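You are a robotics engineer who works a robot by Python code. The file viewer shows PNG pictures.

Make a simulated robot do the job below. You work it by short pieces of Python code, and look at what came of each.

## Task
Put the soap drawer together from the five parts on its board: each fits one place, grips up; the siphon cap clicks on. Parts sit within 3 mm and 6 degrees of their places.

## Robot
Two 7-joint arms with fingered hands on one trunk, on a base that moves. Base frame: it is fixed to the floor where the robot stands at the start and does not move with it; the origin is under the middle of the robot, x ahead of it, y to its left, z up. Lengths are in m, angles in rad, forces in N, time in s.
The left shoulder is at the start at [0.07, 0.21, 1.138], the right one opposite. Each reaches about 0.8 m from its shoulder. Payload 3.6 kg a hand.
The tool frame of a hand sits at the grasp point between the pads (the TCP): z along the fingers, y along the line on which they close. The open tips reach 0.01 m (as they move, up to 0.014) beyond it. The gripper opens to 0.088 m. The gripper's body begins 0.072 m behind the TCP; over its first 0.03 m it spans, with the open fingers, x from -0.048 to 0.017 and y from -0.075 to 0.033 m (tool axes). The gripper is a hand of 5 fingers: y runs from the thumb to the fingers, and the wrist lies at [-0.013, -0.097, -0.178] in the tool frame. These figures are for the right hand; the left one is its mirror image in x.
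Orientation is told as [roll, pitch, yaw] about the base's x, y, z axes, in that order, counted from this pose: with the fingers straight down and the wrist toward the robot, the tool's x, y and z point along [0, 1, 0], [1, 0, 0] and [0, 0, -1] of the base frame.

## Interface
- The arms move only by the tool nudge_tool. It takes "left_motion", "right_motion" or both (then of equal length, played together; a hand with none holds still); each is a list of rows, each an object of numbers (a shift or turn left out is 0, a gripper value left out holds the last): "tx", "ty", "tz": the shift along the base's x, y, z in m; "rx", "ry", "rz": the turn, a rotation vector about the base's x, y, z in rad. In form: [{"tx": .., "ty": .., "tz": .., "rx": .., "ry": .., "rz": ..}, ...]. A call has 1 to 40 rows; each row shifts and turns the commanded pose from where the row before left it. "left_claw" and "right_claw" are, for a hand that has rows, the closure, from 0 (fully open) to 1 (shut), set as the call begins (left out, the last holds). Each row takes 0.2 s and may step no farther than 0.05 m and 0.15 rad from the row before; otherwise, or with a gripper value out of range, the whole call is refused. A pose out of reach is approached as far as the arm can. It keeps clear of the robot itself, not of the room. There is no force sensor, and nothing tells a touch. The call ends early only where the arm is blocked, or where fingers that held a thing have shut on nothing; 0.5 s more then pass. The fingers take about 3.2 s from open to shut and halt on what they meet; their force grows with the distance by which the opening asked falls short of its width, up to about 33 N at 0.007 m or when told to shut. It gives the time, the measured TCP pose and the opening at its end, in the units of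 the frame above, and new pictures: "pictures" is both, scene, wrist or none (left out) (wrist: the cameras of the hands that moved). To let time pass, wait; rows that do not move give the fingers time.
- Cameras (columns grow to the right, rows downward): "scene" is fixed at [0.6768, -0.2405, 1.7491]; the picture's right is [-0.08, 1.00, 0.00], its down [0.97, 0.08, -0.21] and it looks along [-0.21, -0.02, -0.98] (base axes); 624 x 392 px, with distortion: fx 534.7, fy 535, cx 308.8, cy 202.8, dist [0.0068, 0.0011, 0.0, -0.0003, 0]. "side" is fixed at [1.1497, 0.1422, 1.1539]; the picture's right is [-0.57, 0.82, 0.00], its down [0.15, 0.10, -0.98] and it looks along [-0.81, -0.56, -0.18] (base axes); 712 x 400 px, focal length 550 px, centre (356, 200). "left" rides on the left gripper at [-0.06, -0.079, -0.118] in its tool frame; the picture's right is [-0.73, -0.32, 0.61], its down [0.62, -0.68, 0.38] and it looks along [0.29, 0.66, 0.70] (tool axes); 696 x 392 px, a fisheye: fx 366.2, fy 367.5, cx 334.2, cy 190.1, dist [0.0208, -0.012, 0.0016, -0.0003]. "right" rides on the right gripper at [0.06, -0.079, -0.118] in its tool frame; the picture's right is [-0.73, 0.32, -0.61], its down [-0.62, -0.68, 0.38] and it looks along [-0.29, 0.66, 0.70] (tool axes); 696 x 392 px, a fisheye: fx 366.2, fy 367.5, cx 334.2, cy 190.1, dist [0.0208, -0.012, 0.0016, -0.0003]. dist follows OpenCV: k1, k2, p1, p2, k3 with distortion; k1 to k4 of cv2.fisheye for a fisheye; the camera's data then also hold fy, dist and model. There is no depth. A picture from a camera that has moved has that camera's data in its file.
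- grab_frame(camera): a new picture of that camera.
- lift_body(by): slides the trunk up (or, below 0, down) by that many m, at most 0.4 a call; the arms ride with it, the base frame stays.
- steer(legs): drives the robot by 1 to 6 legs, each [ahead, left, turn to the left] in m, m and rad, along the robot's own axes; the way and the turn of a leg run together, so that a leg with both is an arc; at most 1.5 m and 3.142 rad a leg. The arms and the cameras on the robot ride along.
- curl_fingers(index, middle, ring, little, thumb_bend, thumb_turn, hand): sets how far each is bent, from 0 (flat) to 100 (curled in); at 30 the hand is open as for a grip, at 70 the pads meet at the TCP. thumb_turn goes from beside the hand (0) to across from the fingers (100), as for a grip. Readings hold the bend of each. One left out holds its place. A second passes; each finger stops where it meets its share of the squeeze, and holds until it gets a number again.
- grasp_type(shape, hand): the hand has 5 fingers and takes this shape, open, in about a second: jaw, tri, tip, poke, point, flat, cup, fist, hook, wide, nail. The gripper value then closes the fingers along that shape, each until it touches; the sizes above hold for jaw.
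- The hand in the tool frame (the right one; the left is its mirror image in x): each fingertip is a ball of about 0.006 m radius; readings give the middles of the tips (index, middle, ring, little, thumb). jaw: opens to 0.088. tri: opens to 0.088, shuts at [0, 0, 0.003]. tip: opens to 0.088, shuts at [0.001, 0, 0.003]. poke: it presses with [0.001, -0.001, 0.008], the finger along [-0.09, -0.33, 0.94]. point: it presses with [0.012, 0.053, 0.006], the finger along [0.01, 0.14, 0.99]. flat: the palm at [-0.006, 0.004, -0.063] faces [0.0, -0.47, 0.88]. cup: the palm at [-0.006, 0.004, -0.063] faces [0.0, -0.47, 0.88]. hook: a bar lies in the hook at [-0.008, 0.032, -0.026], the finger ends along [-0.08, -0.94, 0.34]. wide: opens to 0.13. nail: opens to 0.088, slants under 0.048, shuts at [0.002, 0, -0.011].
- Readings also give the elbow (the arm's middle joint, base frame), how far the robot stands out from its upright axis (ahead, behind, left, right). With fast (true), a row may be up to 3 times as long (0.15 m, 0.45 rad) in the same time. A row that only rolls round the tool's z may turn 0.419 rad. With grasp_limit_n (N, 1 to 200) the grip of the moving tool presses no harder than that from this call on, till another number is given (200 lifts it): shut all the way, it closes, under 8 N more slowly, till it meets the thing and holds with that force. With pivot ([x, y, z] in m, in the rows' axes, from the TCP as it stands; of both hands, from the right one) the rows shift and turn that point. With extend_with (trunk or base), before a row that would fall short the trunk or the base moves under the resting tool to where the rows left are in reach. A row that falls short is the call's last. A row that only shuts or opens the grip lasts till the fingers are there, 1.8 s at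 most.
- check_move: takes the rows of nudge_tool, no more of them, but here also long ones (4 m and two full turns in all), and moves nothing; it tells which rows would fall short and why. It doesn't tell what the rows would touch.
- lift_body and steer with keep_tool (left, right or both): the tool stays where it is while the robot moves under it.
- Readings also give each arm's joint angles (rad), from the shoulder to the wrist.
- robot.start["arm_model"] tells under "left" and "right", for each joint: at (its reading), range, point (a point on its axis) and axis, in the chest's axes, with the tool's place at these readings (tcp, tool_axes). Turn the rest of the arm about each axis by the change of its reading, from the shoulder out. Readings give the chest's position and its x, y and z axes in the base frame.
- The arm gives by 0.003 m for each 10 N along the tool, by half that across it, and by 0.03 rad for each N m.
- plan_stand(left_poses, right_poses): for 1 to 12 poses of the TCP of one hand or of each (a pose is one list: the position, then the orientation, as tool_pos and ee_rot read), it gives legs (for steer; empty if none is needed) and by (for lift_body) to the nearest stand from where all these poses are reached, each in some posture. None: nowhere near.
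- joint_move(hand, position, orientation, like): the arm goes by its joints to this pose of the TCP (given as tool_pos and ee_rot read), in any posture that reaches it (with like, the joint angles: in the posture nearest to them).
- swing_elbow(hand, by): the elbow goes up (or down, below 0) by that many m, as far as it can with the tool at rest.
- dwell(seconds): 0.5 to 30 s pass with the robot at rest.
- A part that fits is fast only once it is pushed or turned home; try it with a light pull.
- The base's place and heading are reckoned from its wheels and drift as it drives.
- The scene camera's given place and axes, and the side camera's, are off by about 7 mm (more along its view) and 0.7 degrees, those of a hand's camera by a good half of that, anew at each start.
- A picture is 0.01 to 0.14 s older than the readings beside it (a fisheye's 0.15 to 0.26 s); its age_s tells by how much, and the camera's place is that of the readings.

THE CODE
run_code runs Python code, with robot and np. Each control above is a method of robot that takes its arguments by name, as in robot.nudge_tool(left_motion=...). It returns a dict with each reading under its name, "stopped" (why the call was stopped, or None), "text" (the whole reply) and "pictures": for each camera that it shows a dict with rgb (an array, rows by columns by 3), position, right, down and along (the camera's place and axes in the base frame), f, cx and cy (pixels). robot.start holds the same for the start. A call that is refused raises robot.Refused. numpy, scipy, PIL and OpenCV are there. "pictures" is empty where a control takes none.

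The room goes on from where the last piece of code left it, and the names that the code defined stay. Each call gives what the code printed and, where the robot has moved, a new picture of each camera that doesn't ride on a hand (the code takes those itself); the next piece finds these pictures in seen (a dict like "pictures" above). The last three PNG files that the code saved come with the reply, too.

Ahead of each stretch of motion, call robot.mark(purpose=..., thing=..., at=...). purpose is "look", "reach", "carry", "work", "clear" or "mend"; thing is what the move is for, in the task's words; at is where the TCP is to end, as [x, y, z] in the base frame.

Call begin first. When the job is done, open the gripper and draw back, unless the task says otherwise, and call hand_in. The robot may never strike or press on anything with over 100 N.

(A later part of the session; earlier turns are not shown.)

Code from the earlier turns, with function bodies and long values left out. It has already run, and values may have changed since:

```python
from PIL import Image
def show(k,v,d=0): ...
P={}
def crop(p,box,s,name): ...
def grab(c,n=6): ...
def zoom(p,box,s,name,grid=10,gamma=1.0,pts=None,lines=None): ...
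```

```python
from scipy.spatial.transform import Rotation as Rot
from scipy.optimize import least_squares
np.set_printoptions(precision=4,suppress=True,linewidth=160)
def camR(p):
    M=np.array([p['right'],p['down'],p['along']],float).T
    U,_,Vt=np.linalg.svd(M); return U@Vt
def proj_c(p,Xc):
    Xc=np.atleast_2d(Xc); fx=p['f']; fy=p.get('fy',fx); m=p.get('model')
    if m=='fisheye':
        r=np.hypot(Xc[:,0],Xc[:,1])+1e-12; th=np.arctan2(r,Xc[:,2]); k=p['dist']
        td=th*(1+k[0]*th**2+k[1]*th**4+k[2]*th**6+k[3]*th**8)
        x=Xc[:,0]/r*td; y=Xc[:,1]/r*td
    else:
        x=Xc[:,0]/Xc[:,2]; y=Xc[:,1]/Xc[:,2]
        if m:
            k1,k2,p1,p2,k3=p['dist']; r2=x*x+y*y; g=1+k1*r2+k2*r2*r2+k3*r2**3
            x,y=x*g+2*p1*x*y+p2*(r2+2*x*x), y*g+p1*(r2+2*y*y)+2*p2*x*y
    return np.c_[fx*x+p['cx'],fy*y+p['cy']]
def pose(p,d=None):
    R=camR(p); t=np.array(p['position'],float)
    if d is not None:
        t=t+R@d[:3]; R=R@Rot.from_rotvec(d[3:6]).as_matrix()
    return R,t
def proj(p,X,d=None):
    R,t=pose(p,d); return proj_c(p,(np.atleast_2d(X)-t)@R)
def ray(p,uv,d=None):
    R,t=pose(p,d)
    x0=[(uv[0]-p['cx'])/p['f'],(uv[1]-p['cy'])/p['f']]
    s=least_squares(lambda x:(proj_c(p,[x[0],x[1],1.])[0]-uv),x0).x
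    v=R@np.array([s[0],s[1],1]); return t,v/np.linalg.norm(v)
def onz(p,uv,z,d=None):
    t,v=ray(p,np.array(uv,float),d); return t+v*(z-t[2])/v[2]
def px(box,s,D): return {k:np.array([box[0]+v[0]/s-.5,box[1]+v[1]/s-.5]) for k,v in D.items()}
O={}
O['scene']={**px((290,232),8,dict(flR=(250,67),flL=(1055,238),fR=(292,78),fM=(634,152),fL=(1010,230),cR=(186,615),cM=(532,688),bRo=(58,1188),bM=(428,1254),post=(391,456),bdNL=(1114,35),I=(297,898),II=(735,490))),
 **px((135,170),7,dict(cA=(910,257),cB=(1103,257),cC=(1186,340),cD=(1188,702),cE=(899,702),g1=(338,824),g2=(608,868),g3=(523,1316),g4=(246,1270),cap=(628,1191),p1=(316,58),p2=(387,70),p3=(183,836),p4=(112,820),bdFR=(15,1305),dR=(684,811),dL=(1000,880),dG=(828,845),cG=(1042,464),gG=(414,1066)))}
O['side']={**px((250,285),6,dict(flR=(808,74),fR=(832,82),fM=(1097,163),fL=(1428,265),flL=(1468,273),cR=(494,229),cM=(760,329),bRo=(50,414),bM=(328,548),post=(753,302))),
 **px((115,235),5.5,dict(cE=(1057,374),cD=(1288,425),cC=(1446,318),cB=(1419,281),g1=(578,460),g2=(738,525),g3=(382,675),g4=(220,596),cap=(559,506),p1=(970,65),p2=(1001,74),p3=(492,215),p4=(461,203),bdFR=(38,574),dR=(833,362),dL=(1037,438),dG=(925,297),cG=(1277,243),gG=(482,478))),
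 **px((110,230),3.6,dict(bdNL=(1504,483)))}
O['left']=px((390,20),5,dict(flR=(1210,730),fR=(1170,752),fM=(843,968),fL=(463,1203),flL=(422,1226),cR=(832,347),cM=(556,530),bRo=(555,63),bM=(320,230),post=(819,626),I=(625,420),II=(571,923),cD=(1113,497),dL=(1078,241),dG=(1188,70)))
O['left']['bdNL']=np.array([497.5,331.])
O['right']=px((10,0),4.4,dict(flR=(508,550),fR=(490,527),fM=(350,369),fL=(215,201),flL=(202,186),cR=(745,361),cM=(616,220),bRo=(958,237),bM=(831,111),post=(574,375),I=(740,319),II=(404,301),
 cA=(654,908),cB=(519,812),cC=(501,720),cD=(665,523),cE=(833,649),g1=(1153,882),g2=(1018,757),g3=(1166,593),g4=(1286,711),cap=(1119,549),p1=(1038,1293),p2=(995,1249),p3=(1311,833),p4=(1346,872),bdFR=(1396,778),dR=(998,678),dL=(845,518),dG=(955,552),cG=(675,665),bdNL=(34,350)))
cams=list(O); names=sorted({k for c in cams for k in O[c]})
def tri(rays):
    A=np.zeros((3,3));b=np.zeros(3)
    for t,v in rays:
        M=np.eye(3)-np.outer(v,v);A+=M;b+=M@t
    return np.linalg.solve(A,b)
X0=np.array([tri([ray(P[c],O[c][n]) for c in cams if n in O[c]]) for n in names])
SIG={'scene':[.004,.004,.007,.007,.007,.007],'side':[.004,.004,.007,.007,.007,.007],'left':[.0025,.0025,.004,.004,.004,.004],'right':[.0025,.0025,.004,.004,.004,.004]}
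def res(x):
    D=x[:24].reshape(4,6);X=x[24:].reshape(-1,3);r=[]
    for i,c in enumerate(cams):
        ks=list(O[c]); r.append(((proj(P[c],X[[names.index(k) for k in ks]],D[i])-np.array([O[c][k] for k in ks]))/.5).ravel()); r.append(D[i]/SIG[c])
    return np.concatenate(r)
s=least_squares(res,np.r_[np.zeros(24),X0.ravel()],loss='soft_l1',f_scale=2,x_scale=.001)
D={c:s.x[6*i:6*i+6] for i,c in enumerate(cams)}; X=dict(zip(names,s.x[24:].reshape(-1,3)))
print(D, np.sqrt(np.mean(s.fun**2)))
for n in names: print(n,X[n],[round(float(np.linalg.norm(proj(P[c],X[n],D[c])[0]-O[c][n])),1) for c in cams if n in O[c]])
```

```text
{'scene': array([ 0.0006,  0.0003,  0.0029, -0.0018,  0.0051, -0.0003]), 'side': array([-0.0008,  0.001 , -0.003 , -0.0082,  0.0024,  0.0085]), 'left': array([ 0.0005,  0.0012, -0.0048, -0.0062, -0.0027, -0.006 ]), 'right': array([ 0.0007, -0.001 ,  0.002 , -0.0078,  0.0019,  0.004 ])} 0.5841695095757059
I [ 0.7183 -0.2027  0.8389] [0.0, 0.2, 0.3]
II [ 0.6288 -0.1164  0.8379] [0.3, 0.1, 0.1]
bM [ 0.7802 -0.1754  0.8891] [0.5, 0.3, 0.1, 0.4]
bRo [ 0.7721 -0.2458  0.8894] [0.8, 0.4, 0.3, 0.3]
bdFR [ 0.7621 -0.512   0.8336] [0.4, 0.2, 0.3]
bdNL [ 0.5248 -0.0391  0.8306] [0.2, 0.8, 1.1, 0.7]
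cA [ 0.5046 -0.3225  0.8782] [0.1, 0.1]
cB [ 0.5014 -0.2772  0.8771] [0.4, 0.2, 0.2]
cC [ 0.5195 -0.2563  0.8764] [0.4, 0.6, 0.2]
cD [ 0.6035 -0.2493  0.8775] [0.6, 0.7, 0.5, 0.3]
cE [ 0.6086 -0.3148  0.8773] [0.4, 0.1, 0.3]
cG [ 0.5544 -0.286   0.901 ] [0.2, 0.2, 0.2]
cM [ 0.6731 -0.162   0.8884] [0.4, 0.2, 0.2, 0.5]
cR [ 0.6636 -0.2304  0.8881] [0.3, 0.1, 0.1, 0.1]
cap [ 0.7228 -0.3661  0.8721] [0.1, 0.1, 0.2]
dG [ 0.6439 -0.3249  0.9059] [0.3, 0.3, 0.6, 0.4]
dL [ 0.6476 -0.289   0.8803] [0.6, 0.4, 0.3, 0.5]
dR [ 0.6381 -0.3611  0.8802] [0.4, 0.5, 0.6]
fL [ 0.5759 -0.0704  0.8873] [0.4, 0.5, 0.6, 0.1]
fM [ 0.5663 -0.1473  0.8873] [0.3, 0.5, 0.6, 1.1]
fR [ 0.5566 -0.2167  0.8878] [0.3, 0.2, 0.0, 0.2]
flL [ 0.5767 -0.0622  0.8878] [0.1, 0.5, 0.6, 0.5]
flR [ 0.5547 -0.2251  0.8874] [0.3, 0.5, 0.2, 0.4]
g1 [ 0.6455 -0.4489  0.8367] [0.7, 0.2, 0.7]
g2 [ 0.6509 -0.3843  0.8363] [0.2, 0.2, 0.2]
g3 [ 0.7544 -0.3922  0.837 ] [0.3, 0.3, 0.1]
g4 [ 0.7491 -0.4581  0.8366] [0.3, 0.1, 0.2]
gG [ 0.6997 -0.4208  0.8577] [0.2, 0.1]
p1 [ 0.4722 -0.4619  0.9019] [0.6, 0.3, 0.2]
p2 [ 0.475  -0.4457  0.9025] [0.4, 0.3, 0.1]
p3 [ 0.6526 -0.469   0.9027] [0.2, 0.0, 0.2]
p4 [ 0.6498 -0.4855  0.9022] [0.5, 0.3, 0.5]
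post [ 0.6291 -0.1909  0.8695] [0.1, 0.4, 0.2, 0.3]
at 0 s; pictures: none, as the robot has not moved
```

```python
for uv in [(147,162),(400,214),(620,259)]: print('counter',onz(P['scene'],uv,0.821,D['scene']))
for uv in [(345,160),(400,166),(455,166),(327,110),(477,110)]: print('base',[onz(P['scene'],uv,z,D['scene']) for z in (.2,.3)])
print('basebottom',onz(P['scene'],(400,183),0.03,D['scene']))
AM=robot.start['arm_model']
R0=np.array([[0,1,0],[1,0,0],[0,0,-1.]]).T
def Rt(rpy): return Rot.from_euler('xyz',rpy).as_matrix()@R0
def rpy_of(R): return Rot.from_matrix(R@R0.T).as_euler('xyz')
def rod(a,t):
    K=np.array([[0,-a[2],a[1]],[a[2],0,-a[0]],[-a[1],a[0],0]]); return np.eye(3)+np.sin(t)*K+(1-np.cos(t))*K@K
MM={h:dict(at=np.array(m['at']),pt=np.array(m['point']),ax=np.array(m['axis'])/np.linalg.norm(m['axis'],axis=1)[:,None],rg=np.array(m['range']),tcp=np.array(m['tcp']),R=np.array(m['tool_axes']).T) for h,m in AM.items()}
def fk(h,q,full=False):
    m=MM[h];R=np.eye(3);t=np.zeros(3);ps=[];ax=[]
    for i in range(7):
        ps.append(R@m['pt'][i]+t);ax.append(R@m['ax'][i])
        Ri=rod(m['ax'][i],q[i]-m['at'][i]); t=R@(m['pt'][i]-Ri@m['pt'][i])+t; R=R@Ri
    p=R@m['tcp']+t
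    return (p,R@m['R'],np.array(ps),np.array(ax)) if full else (p,R@m['R'])
def ik(h,p,R,q,it=40):
    m=MM[h];q=q.copy();lo,hi=m['rg'].T
    for k in range(it):
        pp,RR,ps,ax=fk(h,q,True)
        e=np.r_[p-pp,.3*Rot.from_matrix(R@RR.T).as_rotvec()]
        J=np.vstack([np.cross(ax,pp-ps).T,.3*ax.T])
        Jp=J.T@np.linalg.inv(J@J.T+1e-4*np.eye(6))
        g=np.exp(-(q-lo)/.2)-np.exp(-(hi-q)/.2)
        dq=Jp@e+((np.eye(7)-Jp@J)@g*.15 if k<it-4 else 0)
        n=np.abs(dq).max()
        if n>.3: dq*=.3/n
        q=np.clip(q+dq,lo,hi)
    return q,np.linalg.norm(e),np.minimum(q-lo,hi-q)
d=np.radians
key=[[.7228,-.3661,.865,0,0,d(20)],[.629,-.191,.87,0,0,d(20)],[.70,-.421,.85,0,0,d(85.5)],[.615,-.189,.895,0,0,d(82.7)],[.644,-.325,.896,0,0,d(-7.3)],[.70,-.126,.96,0,0,d(-7.3)],
 [.5544,-.286,.89,0,0,d(-175.7)],[.5544,-.286,.97,0,0,d(-175.7)],[.722,-.203,.895,0,0,d(-7.3)],[.562,-.465,.89,0,0,d(-97.5)],[.555,-.142,.96,0,0,d(-7.3)],[.555,-.142,.89,0,0,d(-7.3)]]
print(robot.plan_stand(right_poses=key)['text'])
```

```text
counter [ 0.4291 -0.5453  0.821 ]
counter [ 0.4886 -0.0885  0.821 ]
counter [0.5381 0.2947 0.821 ]
base [array([ 0.2103, -0.1588,  0.2   ]), array([ 0.2404, -0.1641,  0.3   ])]
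base [array([0.216, 0.007, 0.2  ]), array([ 0.2458, -0.009 ,  0.3   ])]
base [array([0.2031, 0.1717, 0.2   ]), array([0.2337, 0.1451, 0.3   ])]
base [array([ 0.0555, -0.224 ,  0.2   ]), array([ 0.0957, -0.225 ,  0.3   ])]
base [array([0.0193, 0.2354, 0.2   ]), array([0.0618, 0.2047, 0.3   ])]
basebottom [0.2237 0.0366 0.03  ]
legs: [[0.15, -0.15, 0.0], [0.0, 0.0, 0.262]]
by: 0.0
at 0 s; pictures: scene, side
```

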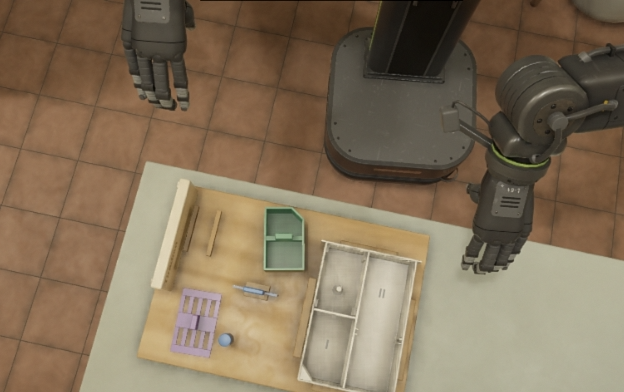

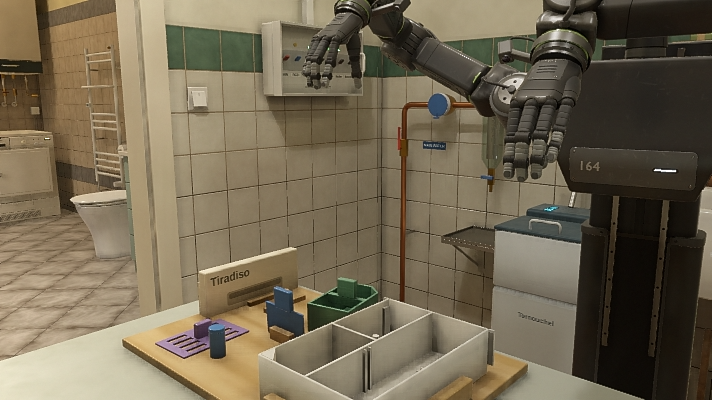

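```python
import time
def chest(st): return np.array([st[0],st[1],1.138+st[3]]),rod([0,0,1],st[2])
def trackpath(h,st,wps,q0=None,ret=False):
    c,Rc=chest(st);q=MM[h]['at'].copy() if q0 is None else q0.copy();mm=9;out=[]
    for a,b in zip(wps[:-1],wps[1:]):
        a=np.array(a);b=np.array(b);n=int(max(np.linalg.norm(b[:3]-a[:3])/.1,abs(b[3]-a[3])/30,1))
        for s_ in np.linspace(0,1,n+1)[(0 if not out else 1):]:
            w=a+(b-a)*s_
            q,e,m=ik(h,Rc.T@(w[:3]-c),Rc.T@Rt([0,0,d(w[3])]),q,it=12 if out else 30)
            mm=min(mm,m.min() if e<.002 else -e*10); out.append((w,q.copy(),e,c+Rc@fk(h,q,True)[2][3]))
    return out if ret else mm
paths={'cap':('right',[[.7228,-.3661,.865,10],[.629,-.191,.94,10]]),
'grate':('right',[[.63,-.2,.95,10],[.70,-.421,.85,85.5],[.615,-.189,.93,82.7]]),
'div':('right',[[.644,-.325,.896,-7.3],[.70,-.126,.96,-7.3],[.70,-.126,.89,-7.3]]),
'cupR-':('right',[[.6,-.25,.97,0],[.5544,-.286,.95,-175.7],[.5544,-.286,.89,-175.7],[.5544,-.286,.97,-175.7],[.722,-.203,.97,-7.3],[.722,-.203,.895,-7.3]]),
'cupR+':('right',[[.6,-.25,.97,0],[.5544,-.286,.95,184.3],[.5544,-.286,.89,184.3],[.5544,-.286,.97,184.3],[.722,-.203,.97,-7.3],[.722,-.203,.895,-7.3]]),
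'cupL-':('left',[[.6,-.25,.97,0],[.5544,-.286,.95,-175.7],[.5544,-.286,.89,-175.7],[.5544,-.286,.97,-175.7],[.722,-.203,.97,-7.3],[.722,-.203,.895,-7.3]]),
'panR':('right',[[.6,-.25,.97,0],[.562,-.465,.89,-97.5],[.562,-.465,.98,-97.5],[.555,-.142,.98,-7.3],[.555,-.142,.89,-7.3]]),
'panL':('left',[[.6,-.25,.97,0],[.562,-.465,.89,-97.5],[.562,-.465,.98,-97.5],[.555,-.142,.98,-7.3],[.555,-.142,.89,-7.3]])}
t0=time.time();print(list(paths))
for st0 in [(0,0,0),(.2,0,-.127),(.19,-.1,-.127),(.175,-.2,-.127),(.16,-.3,-.127),(.15,-.15,.26),(.15,-.4,-.127)]:
    for z in (0,.13,.25):
        st=st0+(z,);print(st,[round(trackpath(h,st,w),2) for h,w in paths.values()])
print(time.time()-t0)
```

```text
['cap', 'grate', 'div', 'cupR-', 'cupR+', 'cupL-', 'panR', 'panL']
(0, 0, 0, 0) [np.float64(-2.05), np.float64(-4.51), np.float64(-1.99), np.float64(-2.21), np.float64(-3.35), np.float64(-3.08), np.float64(-0.18), np.float64(-11.98)]
(0, 0, 0, 0.13) [np.float64(-3.46), np.float64(-7.45), np.float64(-3.13), np.float64(-2.93), np.float64(-3.38), np.float64(-3.04), np.float64(-1.75), np.float64(-13.11)]
(0, 0, 0, 0.25) [np.float64(-4.68), np.float64(-6.16), np.float64(-4.44), np.float64(-4.29), np.float64(-4.29), np.float64(-3.24), np.float64(-3.38), np.float64(-12.18)]
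(0.2, 0, -0.127, 0) [np.float64(0.13), np.float64(-0.89), np.float64(-0.83), np.float64(-1.28), np.float64(-2.21), np.float64(-2.11), np.float64(-0.2), np.float64(-2.04)]
(0.2, 0, -0.127, 0.13) [np.float64(0.11), np.float64(-2.64), np.float64(-0.31), np.float64(-1.58), np.float64(-1.58), np.float64(-11.69), np.float64(-1.91), np.float64(-13.39)]
(0.2, 0, -0.127, 0.25) [np.float64(0.39), np.float64(-0.66), np.float64(0.14), np.float64(-3.27), np.float64(-2.65), np.float64(-12.07), np.float64(-1.92), np.float64(-14.67)]
(0.19, -0.1, -0.127, 0) [np.float64(-0.29), np.float64(-1.05), np.float64(-2.16), np.float64(-1.91), np.float64(-2.62), np.float64(-1.07), np.float64(-1.64), np.float64(-0.28)]
(0.19, -0.1, -0.127, 0.13) [np.float64(-1.6), np.float64(-2.31), np.float64(-3.28), np.float64(-2.54), np.float64(-2.54), np.float64(-0.78), np.float64(-2.95), np.float64(-1.01)]
(0.19, -0.1, -0.127, 0.25) [np.float64(0.26), np.float64(-4.21), np.float64(0.09), np.float64(-3.97), np.float64(-3.97), np.float64(-0.94), np.float64(-4.23), np.float64(-13.34)]
(0.175, -0.2, -0.127, 0) [np.float64(-1.74), np.float64(-1.56), np.float64(-3.48), np.float64(-2.77), np.float64(-2.61), np.float64(-2.76), np.float64(-2.95), np.float64(-0.26)]
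(0.175, -0.2, -0.127, 0.13) [np.float64(-2.75), np.float64(-2.54), np.float64(-4.43), np.float64(-3.63), np.float64(-3.63), np.float64(-0.88), np.float64(-3.97), np.float64(-0.33)]
(0.175, -0.2, -0.127, 0.25) [np.float64(-4.04), np.float64(-4.3), np.float64(-5.62), np.float64(-4.87), np.float64(-4.87), np.float64(-0.2), np.float64(-5.04), np.float64(-0.32)]
(0.16, -0.3, -0.127, 0) [np.float64(-3.15), np.float64(-2.98), np.float64(-4.77), np.float64(-3.96), np.float64(-3.9), np.float64(-0.03), np.float64(-4.21), np.float64(-0.58)]
(0.16, -0.3, -0.127, 0.13) [np.float64(-4.0), np.float64(-3.81), np.float64(-5.61), np.float64(-4.77), np.float64(-4.77), np.float64(-1.76), np.float64(-5.08), np.float64(-0.11)]
(0.16, -0.3, -0.127, 0.25) [np.float64(-5.14), np.float64(-4.93), np.float64(-6.66), np.float64(-5.88), np.float64(-5.88), np.float64(-0.42), np.float64(-5.97), np.float64(0.0)]
(0.15, -0.15, 0.26, 0) [np.float64(-0.4), np.float64(-0.12), np.float64(-0.7), np.float64(-1.62), np.float64(-2.17), np.float64(-2.68), np.float64(-0.6), np.float64(-2.3)]
(0.15, -0.15, 0.26, 0.13) [np.float64(-0.24), np.float64(-1.71), np.float64(-0.44), np.float64(-1.32), np.float64(-1.32), np.float64(-12.82), np.float64(-2.15), np.float64(-2.71)]
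(0.15, -0.15, 0.26, 0.25) [np.float64(0.21), np.float64(0.2), np.float64(0.01), np.float64(-3.75), np.float64(-2.9), np.float64(-2.52), np.float64(-1.54), np.float64(-3.56)]
(0.15, -0.4, -0.127, 0) [np.float64(-4.5), np.float64(-4.34), np.float64(-6.04), np.float64(-5.16), np.float64(-6.37), np.float64(-0.14), np.float64(-5.45), np.float64(-0.14)]
(0.15, -0.4, -0.127, 0.13) [np.float64(-5.26), np.float64(-5.08), np.float64(-6.77), np.float64(-5.94), np.float64(-5.94), np.float64(0.08), np.float64(-6.2), np.float64(-0.31)]
(0.15, -0.4, -0.127, 0.25) [np.float64(-6.24), np.float64(-6.1), np.float64(-7.61), np.float64(-8.73), np.float64(-6.96), np.float64(-0.63), np.float64(-6.81), np.float64(0.03)]
5.730491876602173
at 0 s; pictures: none, as the robot has not moved
```

```python
for h in MM:
    p,R,ps,ax=fk(h,np.zeros(7),True); print(h,p,'\n',R,'\n',np.c_[ps,ax])
```

```text
left [ 0.0397  0.1982 -0.7984] 
 [[ 0.      0.8    -0.6   ]
 [ 1.     -0.001  -0.0013]
 [-0.0017 -0.6    -0.8   ]] 
 [[ 0.0675  0.1441  0.0001  0.     -1.      0.0015]
 [ 0.0675  0.212  -0.      1.      0.      0.0022]
 [ 0.0677  0.2119 -0.0921 -0.0022  0.0015  1.    ]
 [ 0.0973  0.2116 -0.3067  0.     -1.      0.0016]
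 [ 0.0685  0.2114 -0.3999 -0.0022  0.0016  1.    ]
 [ 0.0689  0.2112 -0.598  -0.     -1.      0.0016]
 [ 0.069   0.2111 -0.653  -0.0022  0.0016  1.    ]]
right [ 0.0395 -0.1969 -0.7979] 
 [[ 0.      0.8    -0.6   ]
 [ 1.     -0.0008 -0.0011]
 [-0.0014 -0.6    -0.8   ]] 
 [[ 0.0675 -0.1406  0.0005  0.     -1.      0.0015]
 [ 0.0675 -0.2085  0.0006 -1.     -0.0001 -0.0022]
 [ 0.0678 -0.2086 -0.0915  0.0021 -0.0015 -1.    ]
 [ 0.0973 -0.209  -0.3061 -0.     -1.      0.0015]
 [ 0.0683 -0.2091 -0.3994  0.0022 -0.0014 -1.    ]
 [ 0.0688 -0.2093 -0.5975  0.     -1.      0.0014]
 [ 0.0688 -0.2094 -0.6525  0.0022 -0.0014 -1.    ]]
at 0 s; pictures: none, as the robot has not moved
```

```python
RT0=np.array([[0,.8,-.6],[1,0,0],[0,-.6,-.8]])
def wrap(a): return (a+np.pi)%(2*np.pi)-np.pi
PS=np.linspace(-np.pi,np.pi,72,endpoint=False)
def aik(h,p,R,PS=PS):
    s=1 if h=='left' else -1; S=MM[h]['pt'][1]; lo,hi=MM[h]['rg'].T
    R7=R@RT0.T; W=p-R7@np.array([-.0296,-s*.0127,-.2004]); v=W-S; L=np.linalg.norm(v)
    a=np.array([.029,0,-.3067]);b=np.array([-.029,0,-.2913]);la,lb=np.linalg.norm(a),np.linalg.norm(b)
    c=(L*L-la*la-lb*lb)/(2*la*lb)
    if c>1: return None
    q4=np.arccos(c)+np.arctan2(.029,.3067)+np.arctan2(.029,.2913)
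    R4=rod([0,-1,0],q4);w0=a+R4@b;u0=w0/L;e0=a-u0*(a@u0);e0/=np.linalg.norm(e0);F0=np.c_[u0,e0,np.cross(u0,e0)]
    u=v/L;dn=np.array([0,0,-1.]);dn-=u*(dn@u);dn/=np.linalg.norm(dn);o=s*np.cross(u,dn)
    e=np.cos(PS)[:,None]*dn+np.sin(PS)[:,None]*o
    F=np.stack([np.tile(u,(len(PS),1)),e,np.cross(u,e)],2);R3=F@F0.T
    E=Rot.from_matrix(R3).as_euler('YXZ');Wn=Rot.from_matrix((R3@R4).transpose(0,2,1)@R7).as_euler('ZYZ')
    Q=[]
    for Es in (E,np.c_[E[:,0]+np.pi,np.pi-E[:,1],E[:,2]+np.pi]):
        for Ws in (Wn,np.c_[Wn[:,0]+np.pi,-Wn[:,1],Wn[:,2]+np.pi]):
            Q.append(wrap(np.c_[-Es[:,0],s*Es[:,1],s*Es[:,2],np.full(len(PS),q4),s*Ws[:,0],-Ws[:,1],s*Ws[:,2]]))
    Q=np.array(Q);m=np.minimum(Q-lo,hi-Q).min(2)
    return Q,np.minimum(m,(la+lb-L)*10),S+R3@a
import warnings; warnings.filterwarnings('ignore')
def dense(wps):
    out=[np.array(wps[0],float)]
    for a,b in zip(wps[:-1],wps[1:]):
        a=np.array(a);b=np.array(b);n=int(max(np.linalg.norm(b[:3]-a[:3])/.05,abs(b[3]-a[3])/10,1))
        out+=[a+(b-a)*t for t in np.linspace(0,1,n+1)[1:]]
    return out
def best(h,st,wps,ret=False):
    c,Rc=chest(st);V=None;H=[]
    for w in dense(wps):
        r=aik(h,Rc.T@(w[:3]-c),Rc.T@Rt([0,0,d(w[3])]))
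        if r is None: return -9
        Q=r[0].reshape(-1,7);m=r[1].ravel();bk=None
        if V is None: V=m
        else:
            ok=np.where(V>V.max()-.35)[0]
            C=np.where(np.abs(Q[:,None]-Qp[None,ok]).max(2)<.55,V[ok][None],-5);bk=ok[C.argmax(1)];V=np.minimum(C.max(1),m)
        Qp=Q;H.append((w,Q,bk,r[2]))
    if ret:
        i=V.argmax();out=[]
        for w,Q,bk,E in H[::-1]:
            out.append((w,Q[i],int(np.degrees(PS[i%72])),c+Rc@E[i%72]));i=bk[i] if bk is not None else 0
        return out[::-1]
    return float(V.max())
paths={'cap':[[.7228,-.3661,.865,10],[.629,-.191,.94,10],[.629,-.191,.87,10]],
'grate+':[[.70,-.421,.85,85.5],[.615,-.189,.93,82.7]],
'grate-':[[.70,-.421,.85,-94.5],[.615,-.189,.93,-97.3]],
'div':[[.644,-.325,.896,-7.3],[.70,-.126,.96,-7.3],[.70,-.126,.89,-7.3]],
'cup-':[[.5544,-.286,.89,-175.7],[.5544,-.286,.96,-175.7],[.6,-.25,.96,-90],[.722,-.203,.96,-7.3],[.722,-.203,.895,-7.3]],
'cup+':[[.5544,-.286,.89,184.3],[.5544,-.286,.96,184.3],[.6,-.25,.96,90],[.722,-.203,.96,-7.3],[.722,-.203,.895,-7.3]],
'pan-':[[.562,-.465,.89,-97.5],[.562,-.465,.97,-97.5],[.555,-.142,.97,-7.3],[.555,-.142,.89,-7.3]],
'pan+':[[.562,-.465,.89,82.5],[.562,-.465,.97,82.5],[.555,-.142,.97,172.7],[.555,-.142,.89,172.7]]}
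t0=time.time();print(list(paths))
for st0 in [(.2,0,-.127),(.19,-.1,-.127),(.175,-.2,-.127),(.16,-.3,-.127),(.15,-.15,.26),(.15,-.4,-.127)]:
    for z in (0,.12,.22):
        st=st0+(z,);print(st,[[round(best(h,st,w),2) for w in paths.values()] for h in ('right','left')])
print(time.time()-t0)
```

```text
['cap', 'grate+', 'grate-', 'div', 'cup-', 'cup+', 'pan-', 'pan+']
(0.2, 0, -0.127, 0) [[0.21, 0.15, 0.02, 0.34, -0.09, -0.07, -0.05, -0.02], [-9, -9, -9, -0.14, -9, -9, -9, -9]]
(0.2, 0, -0.127, 0.12) [[0.33, -5.0, 0.06, 0.34, 0.01, 0.03, -0.07, 0.18], [-9, -9, -9, -0.25, -9, -9, -9, -9]]
(0.2, 0, -0.127, 0.22) [[0.54, -9, 0.07, 0.38, 0.05, 0.14, 0.04, 0.24], [-9, -9, -9, -9, -9, -9, -9, -9]]
(0.19, -0.1, -0.127, 0) [[0.3, 0.35, 0.04, 0.31, -0.03, 0.01, -0.11, 0.1], [-0.13, -9, -9, 0.16, -0.0, -0.37, -0.04, -9]]
(0.19, -0.1, -0.127, 0.12) [[0.36, 0.36, 0.07, 0.32, 0.05, 0.11, -0.02, 0.22], [-9, -9, -9, 0.16, 0.08, -0.26, -0.16, -9]]
(0.19, -0.1, -0.127, 0.22) [[0.41, -9, 0.07, 0.34, 0.09, 0.16, 0.04, 0.24], [-9, -9, -9, 0.15, -9, -9, -9, -9]]
(0.175, -0.2, -0.127, 0) [[0.39, 0.46, -0.09, 0.24, -0.05, -0.0, 0.01, -0.0], [0.2, -9, 0.32, 0.35, 0.08, -0.12, -0.05, -9]]
(0.175, -0.2, -0.127, 0.12) [[0.37, 0.5, -0.09, 0.23, 0.04, 0.13, 0.03, 0.12], [0.17, -9, -9, 0.31, 0.22, -0.0, 0.04, -9]]
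(0.175, -0.2, -0.127, 0.22) [[0.37, 0.01, -0.09, 0.2, 0.05, 0.16, 0.05, 0.02], [-9, -9, -9, 0.35, 0.24, -0.01, 0.11, -9]]
(0.16, -0.3, -0.127, 0) [[0.26, 0.51, -0.42, -0.05, -0.24, -0.09, -0.01, -0.27], [0.18, -9, 0.5, 0.34, 0.09, -0.04, -0.12, -0.22]]
(0.16, -0.3, -0.127, 0.12) [[0.26, 0.46, -9, -0.16, -0.18, 0.05, -0.01, -9], [0.19, -9, 0.33, 0.3, 0.23, 0.06, -0.02, -0.2]]
(0.16, -0.3, -0.127, 0.22) [[0.26, -9, -9, -9, -0.2, -0.08, -0.01, -9], [0.21, -9, -9, 0.36, 0.26, 0.06, 0.21, -9]]
(0.15, -0.15, 0.26, 0) [[0.19, 0.42, -0.06, 0.16, -0.08, 0.04, -0.12, -0.12], [-9, -9, -9, -0.08, -9, -9, -9, -9]]
(0.15, -0.15, 0.26, 0.12) [[0.27, 0.5, 0.04, 0.22, 0.02, 0.12, -0.23, 0.27], [-9, -9, -9, -0.13, -9, -9, -9, -9]]
(0.15, -0.15, 0.26, 0.22) [[0.32, 0.23, 0.07, 0.28, 0.05, 0.2, -0.05, 0.32], [-9, -9, -9, -9, -9, -9, -9, -9]]
(0.15, -0.4, -0.127, 0) [[0.01, 0.16, -9, -9, -9, -9, -0.26, -9], [0.17, -0.05, 0.35, 0.33, 0.05, -0.06, -0.03, -0.17]]
(0.15, -0.4, -0.127, 0.12) [[-0.05, 0.12, -9, -9, -9, -9, -0.28, -9], [0.28, -0.03, 0.51, 0.35, 0.16, 0.03, 0.06, -0.03]]
(0.15, -0.4, -0.127, 0.22) [[-9, -9, -9, -9, -9, -9, -9, -9], [0.35, -9, 0.07, 0.44, 0.24, 0.05, 0.27, 0.03]]
2.880904197692871
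at 0 s; pictures: none, as the robot has not moved
```

```python
S=robot.start
def mkrow(dp,rv): return dict(tx=float(dp[0]),ty=float(dp[1]),tz=float(dp[2]),rx=float(rv[0]),ry=float(rv[1]),rz=float(rv[2]))
def chk(h,st,wps):
    c,Rc=chest(st);p=np.array(S[h+'_tool_pos']);y=0;rows=[]
    for w in wps:
        q=Rc.T@(np.array(w[:3])-c)+[0,0,1.138];yy=d(w[3])-st[2];n=int(abs(yy-y)/2.5)+1
        rows+=[mkrow((q-p)/n,[0,0,(yy-y)/n])]*n;p=q;y=yy
    return robot.check_move(**{h+'_motion':rows})
for h,st,ks in [('right',(.16,-.13,.1,.18),['cap','grate+','div','cup+','pan+']),('left',(.16,-.33,-.127,.19),['cap','grate-','div','cup-','pan-'])]:
    for k in ks:
        r=chk(h,st,paths[k]);print(h,k,round(best(h,st,paths[k]),2),r['text'])
for h,st,k in [('right',(.16,-.13,.1,.18),'cup+'),('right',(.16,-.13,.1,.18),'pan+'),('left',(.16,-.33,-.127,.19),'cup-'),('left',(.16,-.33,-.127,.19),'pan-')]:
    print(h,k)
    for o in best(h,st,paths[k],True)[::3]: print(*[np.round(x,2) for x in o])
```

```text
right cap 0.34 every row is in reach
right fingertips at the last pose, as now bent (base frame): [[0.507, -0.097, 0.689], [0.51, -0.111, 0.688], [0.511, -0.125, 0.691], [0.51, -0.138, 0.706], [0.409, -0.11, 0.69]]
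right grate+ 0.28 every row is in reach
right fingertips at the last pose, as now bent (base frame): [[0.451, -0.054, 0.749], [0.465, -0.056, 0.748], [0.479, -0.059, 0.751], [0.491, -0.064, 0.766], [0.434, -0.151, 0.75]]
right div 0.29 right hand would fall short: row 1, 2, 3 (row 1: joint 1, 2 at its end (1 is at the shoulder); short by 0.062 m and 0.017 rad; another posture of the arm reaches the last pose; with extend_with the robot looks for a place from which the rows are in reach)
right fingertips at the last pose, as now bent (base frame): [[0.585, -0.055, 0.709], [0.583, -0.068, 0.708], [0.58, -0.082, 0.711], [0.575, -0.094, 0.726], [0.487, -0.037, 0.71]]
right cup+ 0.16 every row is in reach
right fingertips at the last pose, as now bent (base frame): [[0.599, -0.133, 0.714], [0.597, -0.147, 0.713], [0.594, -0.161, 0.716], [0.589, -0.173, 0.732], [0.502, -0.116, 0.715]]
right pan+ 0.28 every row is in reach
right fingertips at the last pose, as now bent (base frame): [[0.341, -0.044, 0.709], [0.344, -0.03, 0.708], [0.347, -0.016, 0.711], [0.352, -0.004, 0.726], [0.439, -0.061, 0.71]]
left cap 0.22 every row is in reach
left fingertips at the last pose, as now bent (base frame): [[0.496, 0.209, 0.678], [0.493, 0.222, 0.678], [0.489, 0.236, 0.681], [0.483, 0.248, 0.697], [0.4, 0.184, 0.68]]
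left grate- 0.12 every row is in reach
left fingertips at the last pose, as now bent (base frame): [[0.429, 0.15, 0.738], [0.443, 0.149, 0.738], [0.457, 0.149, 0.741], [0.47, 0.151, 0.757], [0.434, 0.249, 0.74]]
left div 0.34 every row is in reach
left fingertips at the last pose, as now bent (base frame): [[0.559, 0.267, 0.698], [0.56, 0.281, 0.698], [0.56, 0.295, 0.701], [0.558, 0.308, 0.717], [0.46, 0.272, 0.7]]
left cup- 0.25 every row is in reach
left fingertips at the last pose, as now bent (base frame): [[0.591, 0.194, 0.704], [0.592, 0.208, 0.703], [0.592, 0.222, 0.706], [0.59, 0.235, 0.722], [0.492, 0.199, 0.705]]
left pan- 0.13 every row is in reach
left fingertips at the last pose, as now bent (base frame): [[0.417, 0.233, 0.698], [0.418, 0.247, 0.698], [0.418, 0.261, 0.701], [0.416, 0.274, 0.717], [0.318, 0.238, 0.7]]
right cup+
[  0.55  -0.29   0.89 184.3 ] [ 1.49  0.52 -2.33  1.5   2.14 -1.2  -2.44] 125 [ 0.53 -0.44  1.28]
[  0.56  -0.28   0.96 163.34] [ 1.56  0.71 -2.16  1.63  2.19 -1.24 -2.12] 114 [ 0.51 -0.49  1.3 ]
[  0.58  -0.27   0.96 131.91] [ 1.1   0.9  -1.51  1.67  1.92 -1.25 -1.59] 90 [ 0.46 -0.53  1.22]
[  0.59  -0.25   0.96 100.48] [ 0.61  0.89 -0.89  1.8   1.56 -1.2  -1.05] 69 [ 0.41 -0.54  1.16]
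[ 0.63 -0.24  0.96 68.38] [ 0.33  0.69 -0.5   1.89  1.08 -1.22 -0.52] 49 [ 0.37 -0.5   1.09]
[ 0.67 -0.22  0.96 35.94] [ 0.32  0.53 -0.49  1.9   0.59 -1.25  0.08] 40 [ 0.37 -0.46  1.07]
[ 0.71 -0.21  0.96  3.51] [ 0.94  0.69 -1.33  1.79  0.46 -1.23  1.23] 75 [ 0.47 -0.48  1.17]
right pan+
[ 0.56 -0.46  0.89 82.5 ] [ 1.08  1.36 -1.84  1.57 -0.78  0.71  1.39] 120 [ 0.36 -0.62  1.27]
[  0.56  -0.39   0.97 102.54] [ 1.47  1.32 -2.02  1.81 -0.98  0.92  1.55] 109 [ 0.38 -0.61  1.3 ]
[  0.56  -0.29   0.97 132.61] [ 1.53  0.94 -2.07  1.78 -0.97  1.02  1.42] 109 [ 0.47 -0.54  1.3 ]
[  0.56  -0.18   0.97 162.68] [ 1.64  0.43 -2.23  1.6  -0.78  1.1   1.13] 120 [ 0.55 -0.41  1.32]
left cup-
[   0.55   -0.29    0.89 -175.7 ] [ 1.42  0.3  -2.25  1.35  2.26 -1.13 -2.23] 120 [ 0.55 -0.1   1.26]
[   0.57   -0.28    0.96 -154.27] [ 1.41  0.58 -1.96  1.58  2.13 -1.16 -1.82] 104 [ 0.54 -0.02  1.27]
[   0.58   -0.26    0.96 -122.14] [ 1.04  0.8  -1.46  1.7   1.8  -1.1  -1.3 ] 85 [0.48 0.04 1.21]
[  0.6   -0.25   0.96 -90.  ] [ 0.55  0.82 -0.86  1.85  1.36 -1.11 -0.76] 64 [0.41 0.06 1.15]
[  0.65  -0.23   0.96 -58.99] [ 0.33  0.68 -0.53  1.87  0.95 -1.15 -0.31] 49 [0.38 0.04 1.1 ]
[  0.69  -0.21   0.96 -27.97] [ 0.38  0.66 -0.59  1.85  0.58 -1.15  0.31] 49 [0.39 0.03 1.1 ]
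[ 0.72 -0.2   0.9  -7.3 ] [ 0.33  0.47 -0.54  1.62  0.23 -1.1   0.57] 40 [ 0.38 -0.02  1.07]
left pan-
[  0.56  -0.46   0.89 -97.5 ] [ 0.96  0.28 -1.59  1.44  1.3  -0.73 -0.5 ] 75 [ 0.51 -0.1   1.15]
[  0.56  -0.39   0.97 -77.46] [ 1.07  0.6  -1.59  1.94  0.95 -0.82  0.21] 80 [ 0.51 -0.01  1.2 ]
[  0.56  -0.29   0.97 -47.39] [ 0.51  0.85 -1.06  2.23  0.54 -1.09  0.52] 64 [0.4  0.07 1.14]
[  0.56  -0.18   0.97 -17.32] [-0.11  0.83 -0.42  2.37  0.3  -1.26  0.67] 54 [0.28 0.09 1.11]
at 0 s; pictures: scene, side
```

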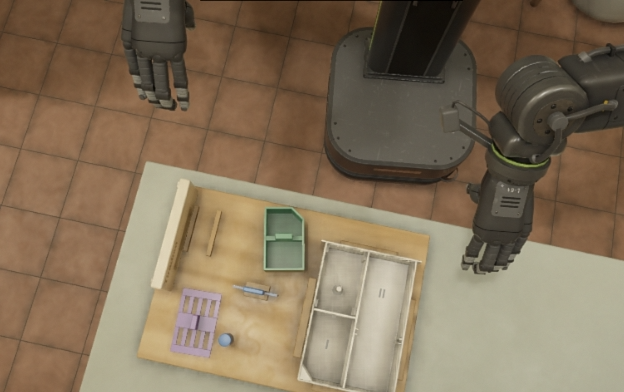

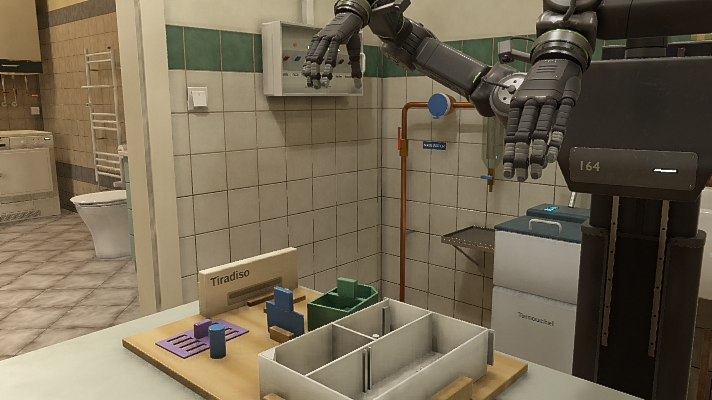

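```python
def upd(w,z=.97): return [w[0],w[1],z,w[3]]
def seq(ks):
    out=[]
    for k in ks: out+=[upd(paths[k][0])]+paths[k]+[upd(paths[k][-1])]
    return out
paths['cap']=[[.7228,-.3661,.865,20],[.629,-.191,.94,20],[.629,-.191,.87,20]]
A=seq(['div','cap','grate+','pan+','cup+']);B=seq(['div','cap','grate+','cup+','pan+'])
L=[]
for y in (-.06,-.1,-.14,-.18):
  for th in (-.1,0,.1,.2,.3):
    for z in (.14,.18,.22):
        x=.4886+.13*(y+.0885)-.065-(.1+.13*(np.cos(th+.127)+abs(np.sin(th+.127))))
        st=(round(x,3),y,th,z);L.append((best('right',st,A),st))
L.sort(reverse=True)
for m,st in L[:10]:
    print(round(m,2),np.array(st))
    for Z in (A,B):
        try: print('   ',chk('right',st,Z)['text'].split('\n')[0])
        except robot.Refused as e: print(e)
```

```text
0.22 [ 0.147 -0.18   0.2    0.22 ]
    right hand would fall short: row 1, 2, 3, 4, 5, 6, 7, 8, 9, 10, 11, 12, 13, 14, 15, 16, 17, 18, 19, 20, 21, 22, 23, 24, 25, 26, 27 (row 1: joint 1, 2 at its end (1 is at the shoulder); short by 0.035 m and 0.017 rad; another posture of the arm reaches the last pose; with extend_with the robot looks for a place from which the rows are in reach)
    right hand would fall short: row 1, 2, 3, 4, 5, 6, 7, 8, 9, 10, 11, 12, 13, 14, 15, 16, 17, 18, 19, 20, 21, 22, 23, 24, 25, 26, 27 (row 1: joint 1, 2 at its end (1 is at the shoulder); short by 0.035 m and 0.017 rad; another posture of the arm reaches the last pose; with extend_with the robot looks for a place from which the rows are in reach)
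0.2 [ 0.14 -0.18  0.3   0.22]
    every row is in reach
    every row is in reach
0.19 [ 0.147 -0.18   0.2    0.18 ]
    every row is in reach
    every row is in reach
0.18 [ 0.166 -0.18   0.     0.18 ]
    right hand would fall short: row 1, 2, 3, 4, 5, 6, 7, 8, 9, 10, 11, 12, 13, 14, 15, 16, 17, 18, 19, 20, 21, 22, 23, 24, 25, 26, 27 (row 1: joint 1, 2 at its end (1 is at the shoulder); short by 0.049 m and 0.017 rad; another posture of the arm reaches the last pose; with extend_with the robot looks for a place from which the rows are in reach)
    right hand would fall short: row 1, 2, 3, 4, 5, 6, 7, 8, 9, 10, 11, 12, 13, 14, 15, 16, 17, 18, 19, 20, 21, 22, 23, 25, 26, 27 (row 1: joint 1, 2 at its end (1 is at the shoulder); short by 0.049 m and 0.017 rad; another posture of the arm reaches the last pose; with extend_with the robot looks for a place from which the rows are in reach)
0.18 [ 0.145 -0.14   0.3    0.22 ]
    every row is in reach
    every row is in reach
0.17 [ 0.152 -0.14   0.2    0.18 ]
    right hand would fall short: row 2, 3, 4, 5, 6, 7, 8, 9, 10, 11, 12, 13, 14, 16, 18, 19, 20, 21, 22, 23, 24, 25, 26, 27 (row 2: joint 1, 2 at its end (1 is at the shoulder); short by 0.054 m and 0.0 rad; another posture of the arm reaches the last pose; with extend_with the robot looks for a place from which the rows are in reach)
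    right hand would fall short: row 2, 3, 4, 5, 6, 7, 8, 9, 10, 11, 12, 13, 14, 15, 16, 17, 18, 19, 20, 21, 22 (row 2: joint 1, 2 at its end (1 is at the shoulder); short by 0.054 m and 0.0 rad; another posture of the arm reaches the last pose; with extend_with the robot looks for a place from which the rows are in reach)
0.17 [ 0.14 -0.18  0.3   0.18]
    right hand would fall short: row 2, 3, 4, 5, 6, 7, 8, 9, 10, 11, 12, 13, 14, 18, 19, 20, 21, 22, 23, 24, 25, 26, 27 (row 2: joint 1, 2 at its end (1 is at the shoulder); short by 0.054 m and 0.0 rad; another posture of the arm reaches the last pose; with extend_with the robot looks for a place from which the rows are in reach)
    right hand would fall short: row 2, 3, 4, 5, 6, 7, 8, 9, 10, 11, 12, 13, 14, 15, 16, 17, 18, 19, 20, 21, 22 (row 2: joint 1, 2 at its end (1 is at the shoulder); short by 0.054 m and 0.0 rad; another posture of the arm reaches the last pose; with extend_with the robot looks for a place from which the rows are in reach)
0.17 [ 0.156 -0.18   0.1    0.22 ]
    right hand would fall short: row 1, 2, 3, 4, 5, 6, 7, 8, 9, 10, 11, 12, 13, 14, 15, 16, 17, 18, 19, 20, 21, 22, 23, 24, 25, 26, 27 (row 1: joint 1, 2 at its end (1 is at the shoulder); short by 0.056 m and 0.017 rad; another posture of the arm reaches the last pose; with extend_with the robot looks for a place from which the rows are in reach)
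    right hand would fall short: row 1, 2, 3, 4, 5, 6, 7, 8, 9, 10, 11, 12, 13, 14, 15, 16, 17, 18, 19, 20, 21, 22, 23, 24, 25, 26, 27 (row 1: joint 1, 2 at its end (1 is at the shoulder); short by 0.056 m and 0.017 rad; another posture of the arm reaches the last pose; with extend_with the robot looks for a place from which the rows are in reach)
0.17 [ 0.183 -0.14  -0.1    0.18 ]
    right hand would fall short: row 1, 2, 3, 4, 5, 6, 7, 8, 9, 10, 11, 12, 13, 14, 15, 16, 17, 18, 19, 20, 21, 22, 23, 24, 25, 26, 27 (row 1: joint 1, 2 at its end (1 is at the shoulder); short by 0.047 m and 0.0 rad; another posture of the arm reaches the last pose; with extend_with the robot looks for a place from which the rows are in reach)
    right hand would fall short: row 1, 2, 3, 4, 5, 6, 7, 8, 9, 10, 11, 12, 13, 14, 15, 16, 17, 18, 19, 20, 21, 22, 23, 24, 25, 26, 27 (row 1: joint 1, 2 at its end (1 is at the shoulder); short by 0.047 m and 0.0 rad; another posture of the arm reaches the last pose; with extend_with the robot looks for a place from which the rows are in reach)
0.16 [ 0.156 -0.18   0.1    0.18 ]
    right hand would fall short: row 1, 2, 3, 4, 5, 6, 7, 8, 9, 10, 11, 12, 13, 14, 15, 16, 17, 18, 19, 20, 21, 22, 23, 24, 25, 26, 27 (row 1: joint 1, 2 at its end (1 is at the shoulder); short by 0.024 m and 0.017 rad; another posture of the arm reaches the last pose; with extend_with the robot looks for a place from which the rows are in reach)
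    right hand would fall short: row 1, 2, 3, 4, 5, 6, 7, 8, 9, 10, 11, 12, 13, 14, 15, 16, 17, 18, 19, 20, 21, 22, 23, 25, 26, 27 (row 1: joint 1, 2 at its end (1 is at the shoulder); short by 0.024 m and 0.017 rad; another posture of the arm reaches the last pose; with extend_with the robot looks for a place from which the rows are in reach)
at 0 s; pictures: scene, side
```

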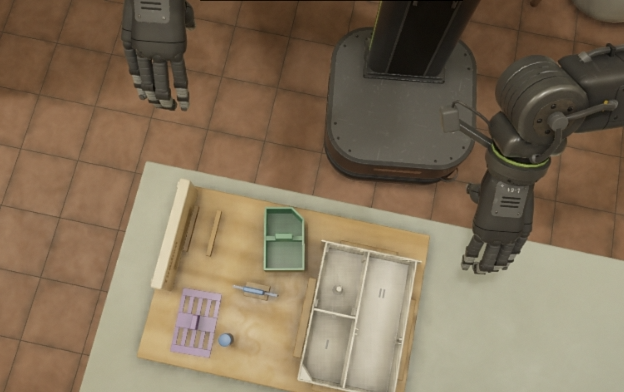

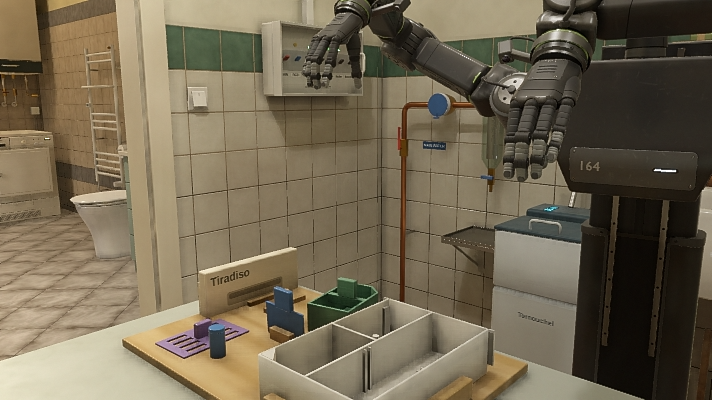

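```python
P0=dict(P)
robot.mark(purpose='reach',thing='the five parts on the board',at=[0.623,-0.477,1.364])
S=robot.lift_body(by=0.19);print(S['stopped'])
S=robot.steer(legs=[[0.1335,-0.1744,0.2]]);print(S['text'])
V={}
def snap(tag,cs=('right','left','scene','side'),n=4):
    for c in cs: V[tag,c]=grab(c,n); V[tag,c]['S']={k:v for k,v in S.items() if k!='pictures'}
snap(1)
Image.fromarray(np.vstack([V[1,'left']['rgb'],V[1,'right']['rgb']])).save('c.png')
```

```text
None
t: 5.3
left_tool_pos: [0.6942, -0.1095, 1.2637]
left_ee_rot: [0.006, 0.005, 0.174]
left_opening: 0.0877
left_shape: jaw
left_bend: [30.0, 30.0, 30.0, 30.0, 30.0, 97.0]
left_fingertips: [[-0.0046, 0.0489, 0.0017], [0.0096, 0.0502, 0.0032], [0.023, 0.0504, 0.0005], [0.036, 0.0485, -0.016], [0.0002, -0.0496, 0.0017]]
left_joint angles: [1.965, 0.218, -1.686, 1.59, 1.319, -1.412, 1.405]
left_elbow: [0.4535, 0.1468, 1.4445]
right_tool_pos: [0.6144, -0.493, 1.3623]
right_ee_rot: [0.005, 0.005, 0.172]
right_opening: 0.0876
right_shape: jaw
right_bend: [30.0, 30.0, 30.0, 30.0, 30.0, 97.0]
right_fingertips: [[0.0048, 0.05, 0.0011], [-0.0092, 0.0506, 0.0036], [-0.0232, 0.0503, 0.0007], [-0.0359, 0.0478, -0.0158], [-0.0003, -0.0499, 0.0011]]
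right_joint angles: [0.515, 2.032, -0.084, 1.983, 1.927, -1.201, 0.356]
right_elbow: [0.2611, -0.6326, 1.457]
trunk travel left (down, up): [-0.863, 0.077]
robot x, y, heading: [0.1463, -0.1592, 0.172]
stands out: [0.611, 0.267, 0.304, 0.564]
chest position: [0.1538, -0.1629, 1.3286]
chest axes: [[0.9854, 0.1704, -0.0035], [-0.1704, 0.9854, 0.003], [0.004, -0.0024, 1.0]]
at 5 s; pictures: scene, side, c.png
```

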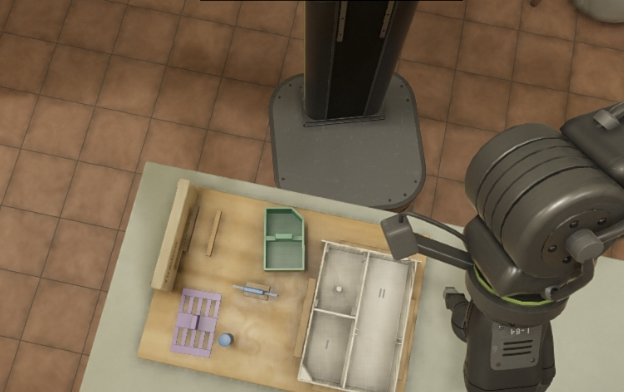

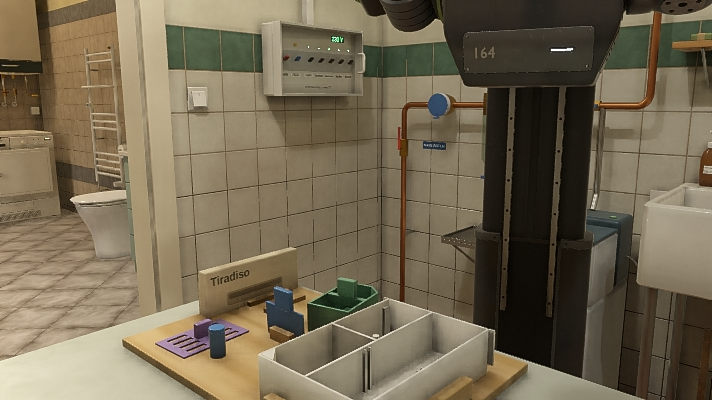

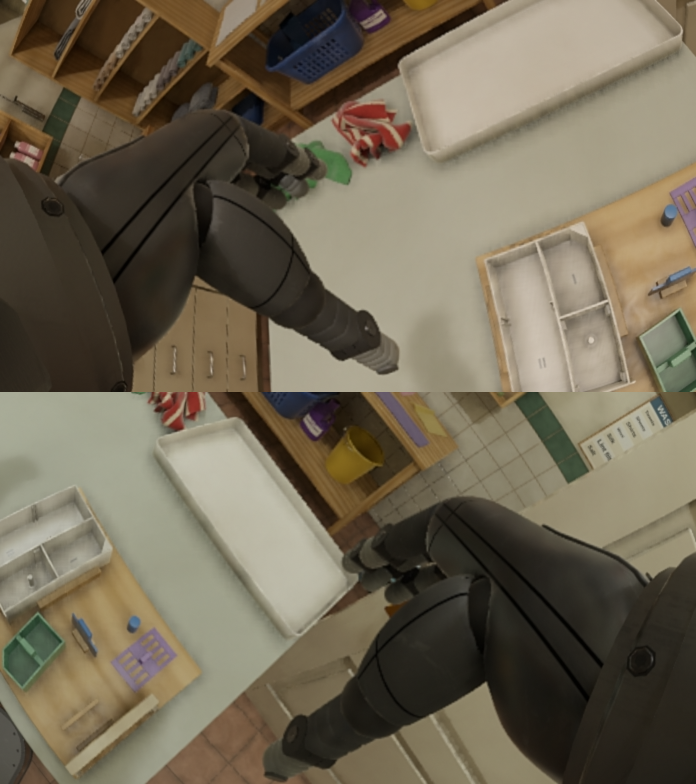

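```python
ST=(0.1538,-0.1629,0.171,0.19)
CMD={h:[np.array(S[h+'_tool_pos']),Rt(S[h+'_ee_rot'])] for h in ('left','right')}
def line_rows(h,p,R,n=None,step=.04,astep=.12):
    p0,Rr=CMD[h];dp=np.array(p)-p0;rv=Rot.from_matrix(R@Rr.T).as_rotvec()
    if n is None: n=int(max(np.linalg.norm(dp)/step,np.linalg.norm(rv)/astep))+1
    return [mkrow(dp/n,rv/n)]*n
def Y(deg): return Rt([0,0,d(deg)])
lr=line_rows('left',[.68,.06,.97],Y(-75),14);rr=line_rows('right',[.644,-.325,.97],Y(-7.3),14)
print(robot.check_move(left_motion=lr,right_motion=rr)['text'])
for o in best('right',ST,A,True)[::4]: print(*[np.round(x,2) for x in o])
print(best('right',ST,A),best('right',ST,B))
```

```text
every row is in reach
left fingertips at the last pose, as now bent (base frame): [[0.685, 0.012, 0.969], [0.699, 0.015, 0.968], [0.712, 0.018, 0.971], [0.724, 0.024, 0.987], [0.664, 0.109, 0.97]]
right fingertips at the last pose, as now bent (base frame): [[0.688, -0.323, 0.97], [0.688, -0.337, 0.969], [0.686, -0.351, 0.972], [0.682, -0.364, 0.988], [0.59, -0.315, 0.971]]
[ 0.64 -0.32  0.97 -7.3 ] [ 1.52  0.99 -2.17  2.12  0.45 -1.14  1.88] 109 [ 0.48 -0.57  1.3 ]
[ 0.69 -0.18  0.94 -7.3 ] [ 1.58  0.37 -2.28  1.73  0.71 -1.1   2.12] 120 [ 0.56 -0.4   1.31]
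[ 0.71 -0.19  0.97 -0.47] [ 1.45  0.56 -2.    1.75  0.64 -1.13  1.77] 104 [ 0.55 -0.45  1.28]
[ 0.72 -0.37  0.92 20.  ] [ 0.18  0.5  -0.12  1.64  0.55 -1.11 -0.04] 34 [ 0.35 -0.49  1.07]
[ 0.65 -0.23  0.92 20.  ] [ 0.51  0.77 -1.01  1.91  0.35 -1.09  0.88] 64 [ 0.42 -0.53  1.13]
[ 0.64 -0.23  0.97 30.92] [ 0.84  0.93 -1.31  2.03  0.55 -1.    0.88] 80 [ 0.45 -0.56  1.2 ]
[ 0.69 -0.38  0.97 74.58] [ 0.47  0.98 -0.58  1.53  1.58 -1.13 -0.99] 69 [ 0.4  -0.58  1.18]
[ 0.68 -0.37  0.87 84.94] [ 0.51  0.8  -0.72  1.18  1.63 -1.1  -1.41] 69 [ 0.42 -0.54  1.14]
[ 0.62 -0.19  0.93 82.7 ] [ 0.47  0.65 -0.78  1.75  1.14 -1.1  -0.63] 54 [ 0.42 -0.5   1.11]
[ 0.58 -0.35  0.97 82.58] [ 0.09  1.09 -0.38  1.94  1.52 -1.07 -0.91] 75 [ 0.34 -0.61  1.18]
[ 0.56 -0.46  0.97 82.5 ] [-0.4   1.19  0.11  1.83  1.77 -1.11 -1.27] 85 [ 0.29 -0.64  1.22]
[  0.56  -0.32   0.97 122.59] [ 1.03  1.13 -1.48  1.83  1.92 -1.1  -1.5 ] 95 [ 0.43 -0.6   1.25]
[  0.56  -0.18   0.97 162.68] [ 1.56  0.46 -2.15  1.57  2.29 -1.1  -1.93] 114 [ 0.56 -0.42  1.31]
[  0.55  -0.21   0.97 178.5 ] [ 1.66  0.41 -2.32  1.59  2.36 -1.16 -2.22] 125 [ 0.56 -0.41  1.34]
[  0.56  -0.28   0.96 173.82] [ 1.6   0.65 -2.26  1.64  2.21 -1.21 -2.21] 120 [ 0.54 -0.48  1.32]
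[  0.58  -0.27   0.96 131.91] [ 1.07  0.91 -1.5   1.68  1.9  -1.19 -1.54] 90 [ 0.48 -0.55  1.23]
[ 0.6  -0.25  0.96 90.  ] [ 0.39  0.81 -0.64  1.86  1.33 -1.2  -0.82] 59 [ 0.4  -0.54  1.13]
[ 0.65 -0.23  0.96 46.76] [ 0.3   0.61 -0.51  1.9   0.71 -1.18 -0.02] 45 [ 0.38 -0.5   1.09]
[ 0.71 -0.21  0.96  3.51] [ 1.09  0.69 -1.56  1.76  0.49 -1.19  1.42] 85 [ 0.51 -0.49  1.21]
0.1912458970939277 0.1912458970939277
at 5 s; pictures: scene, side
```

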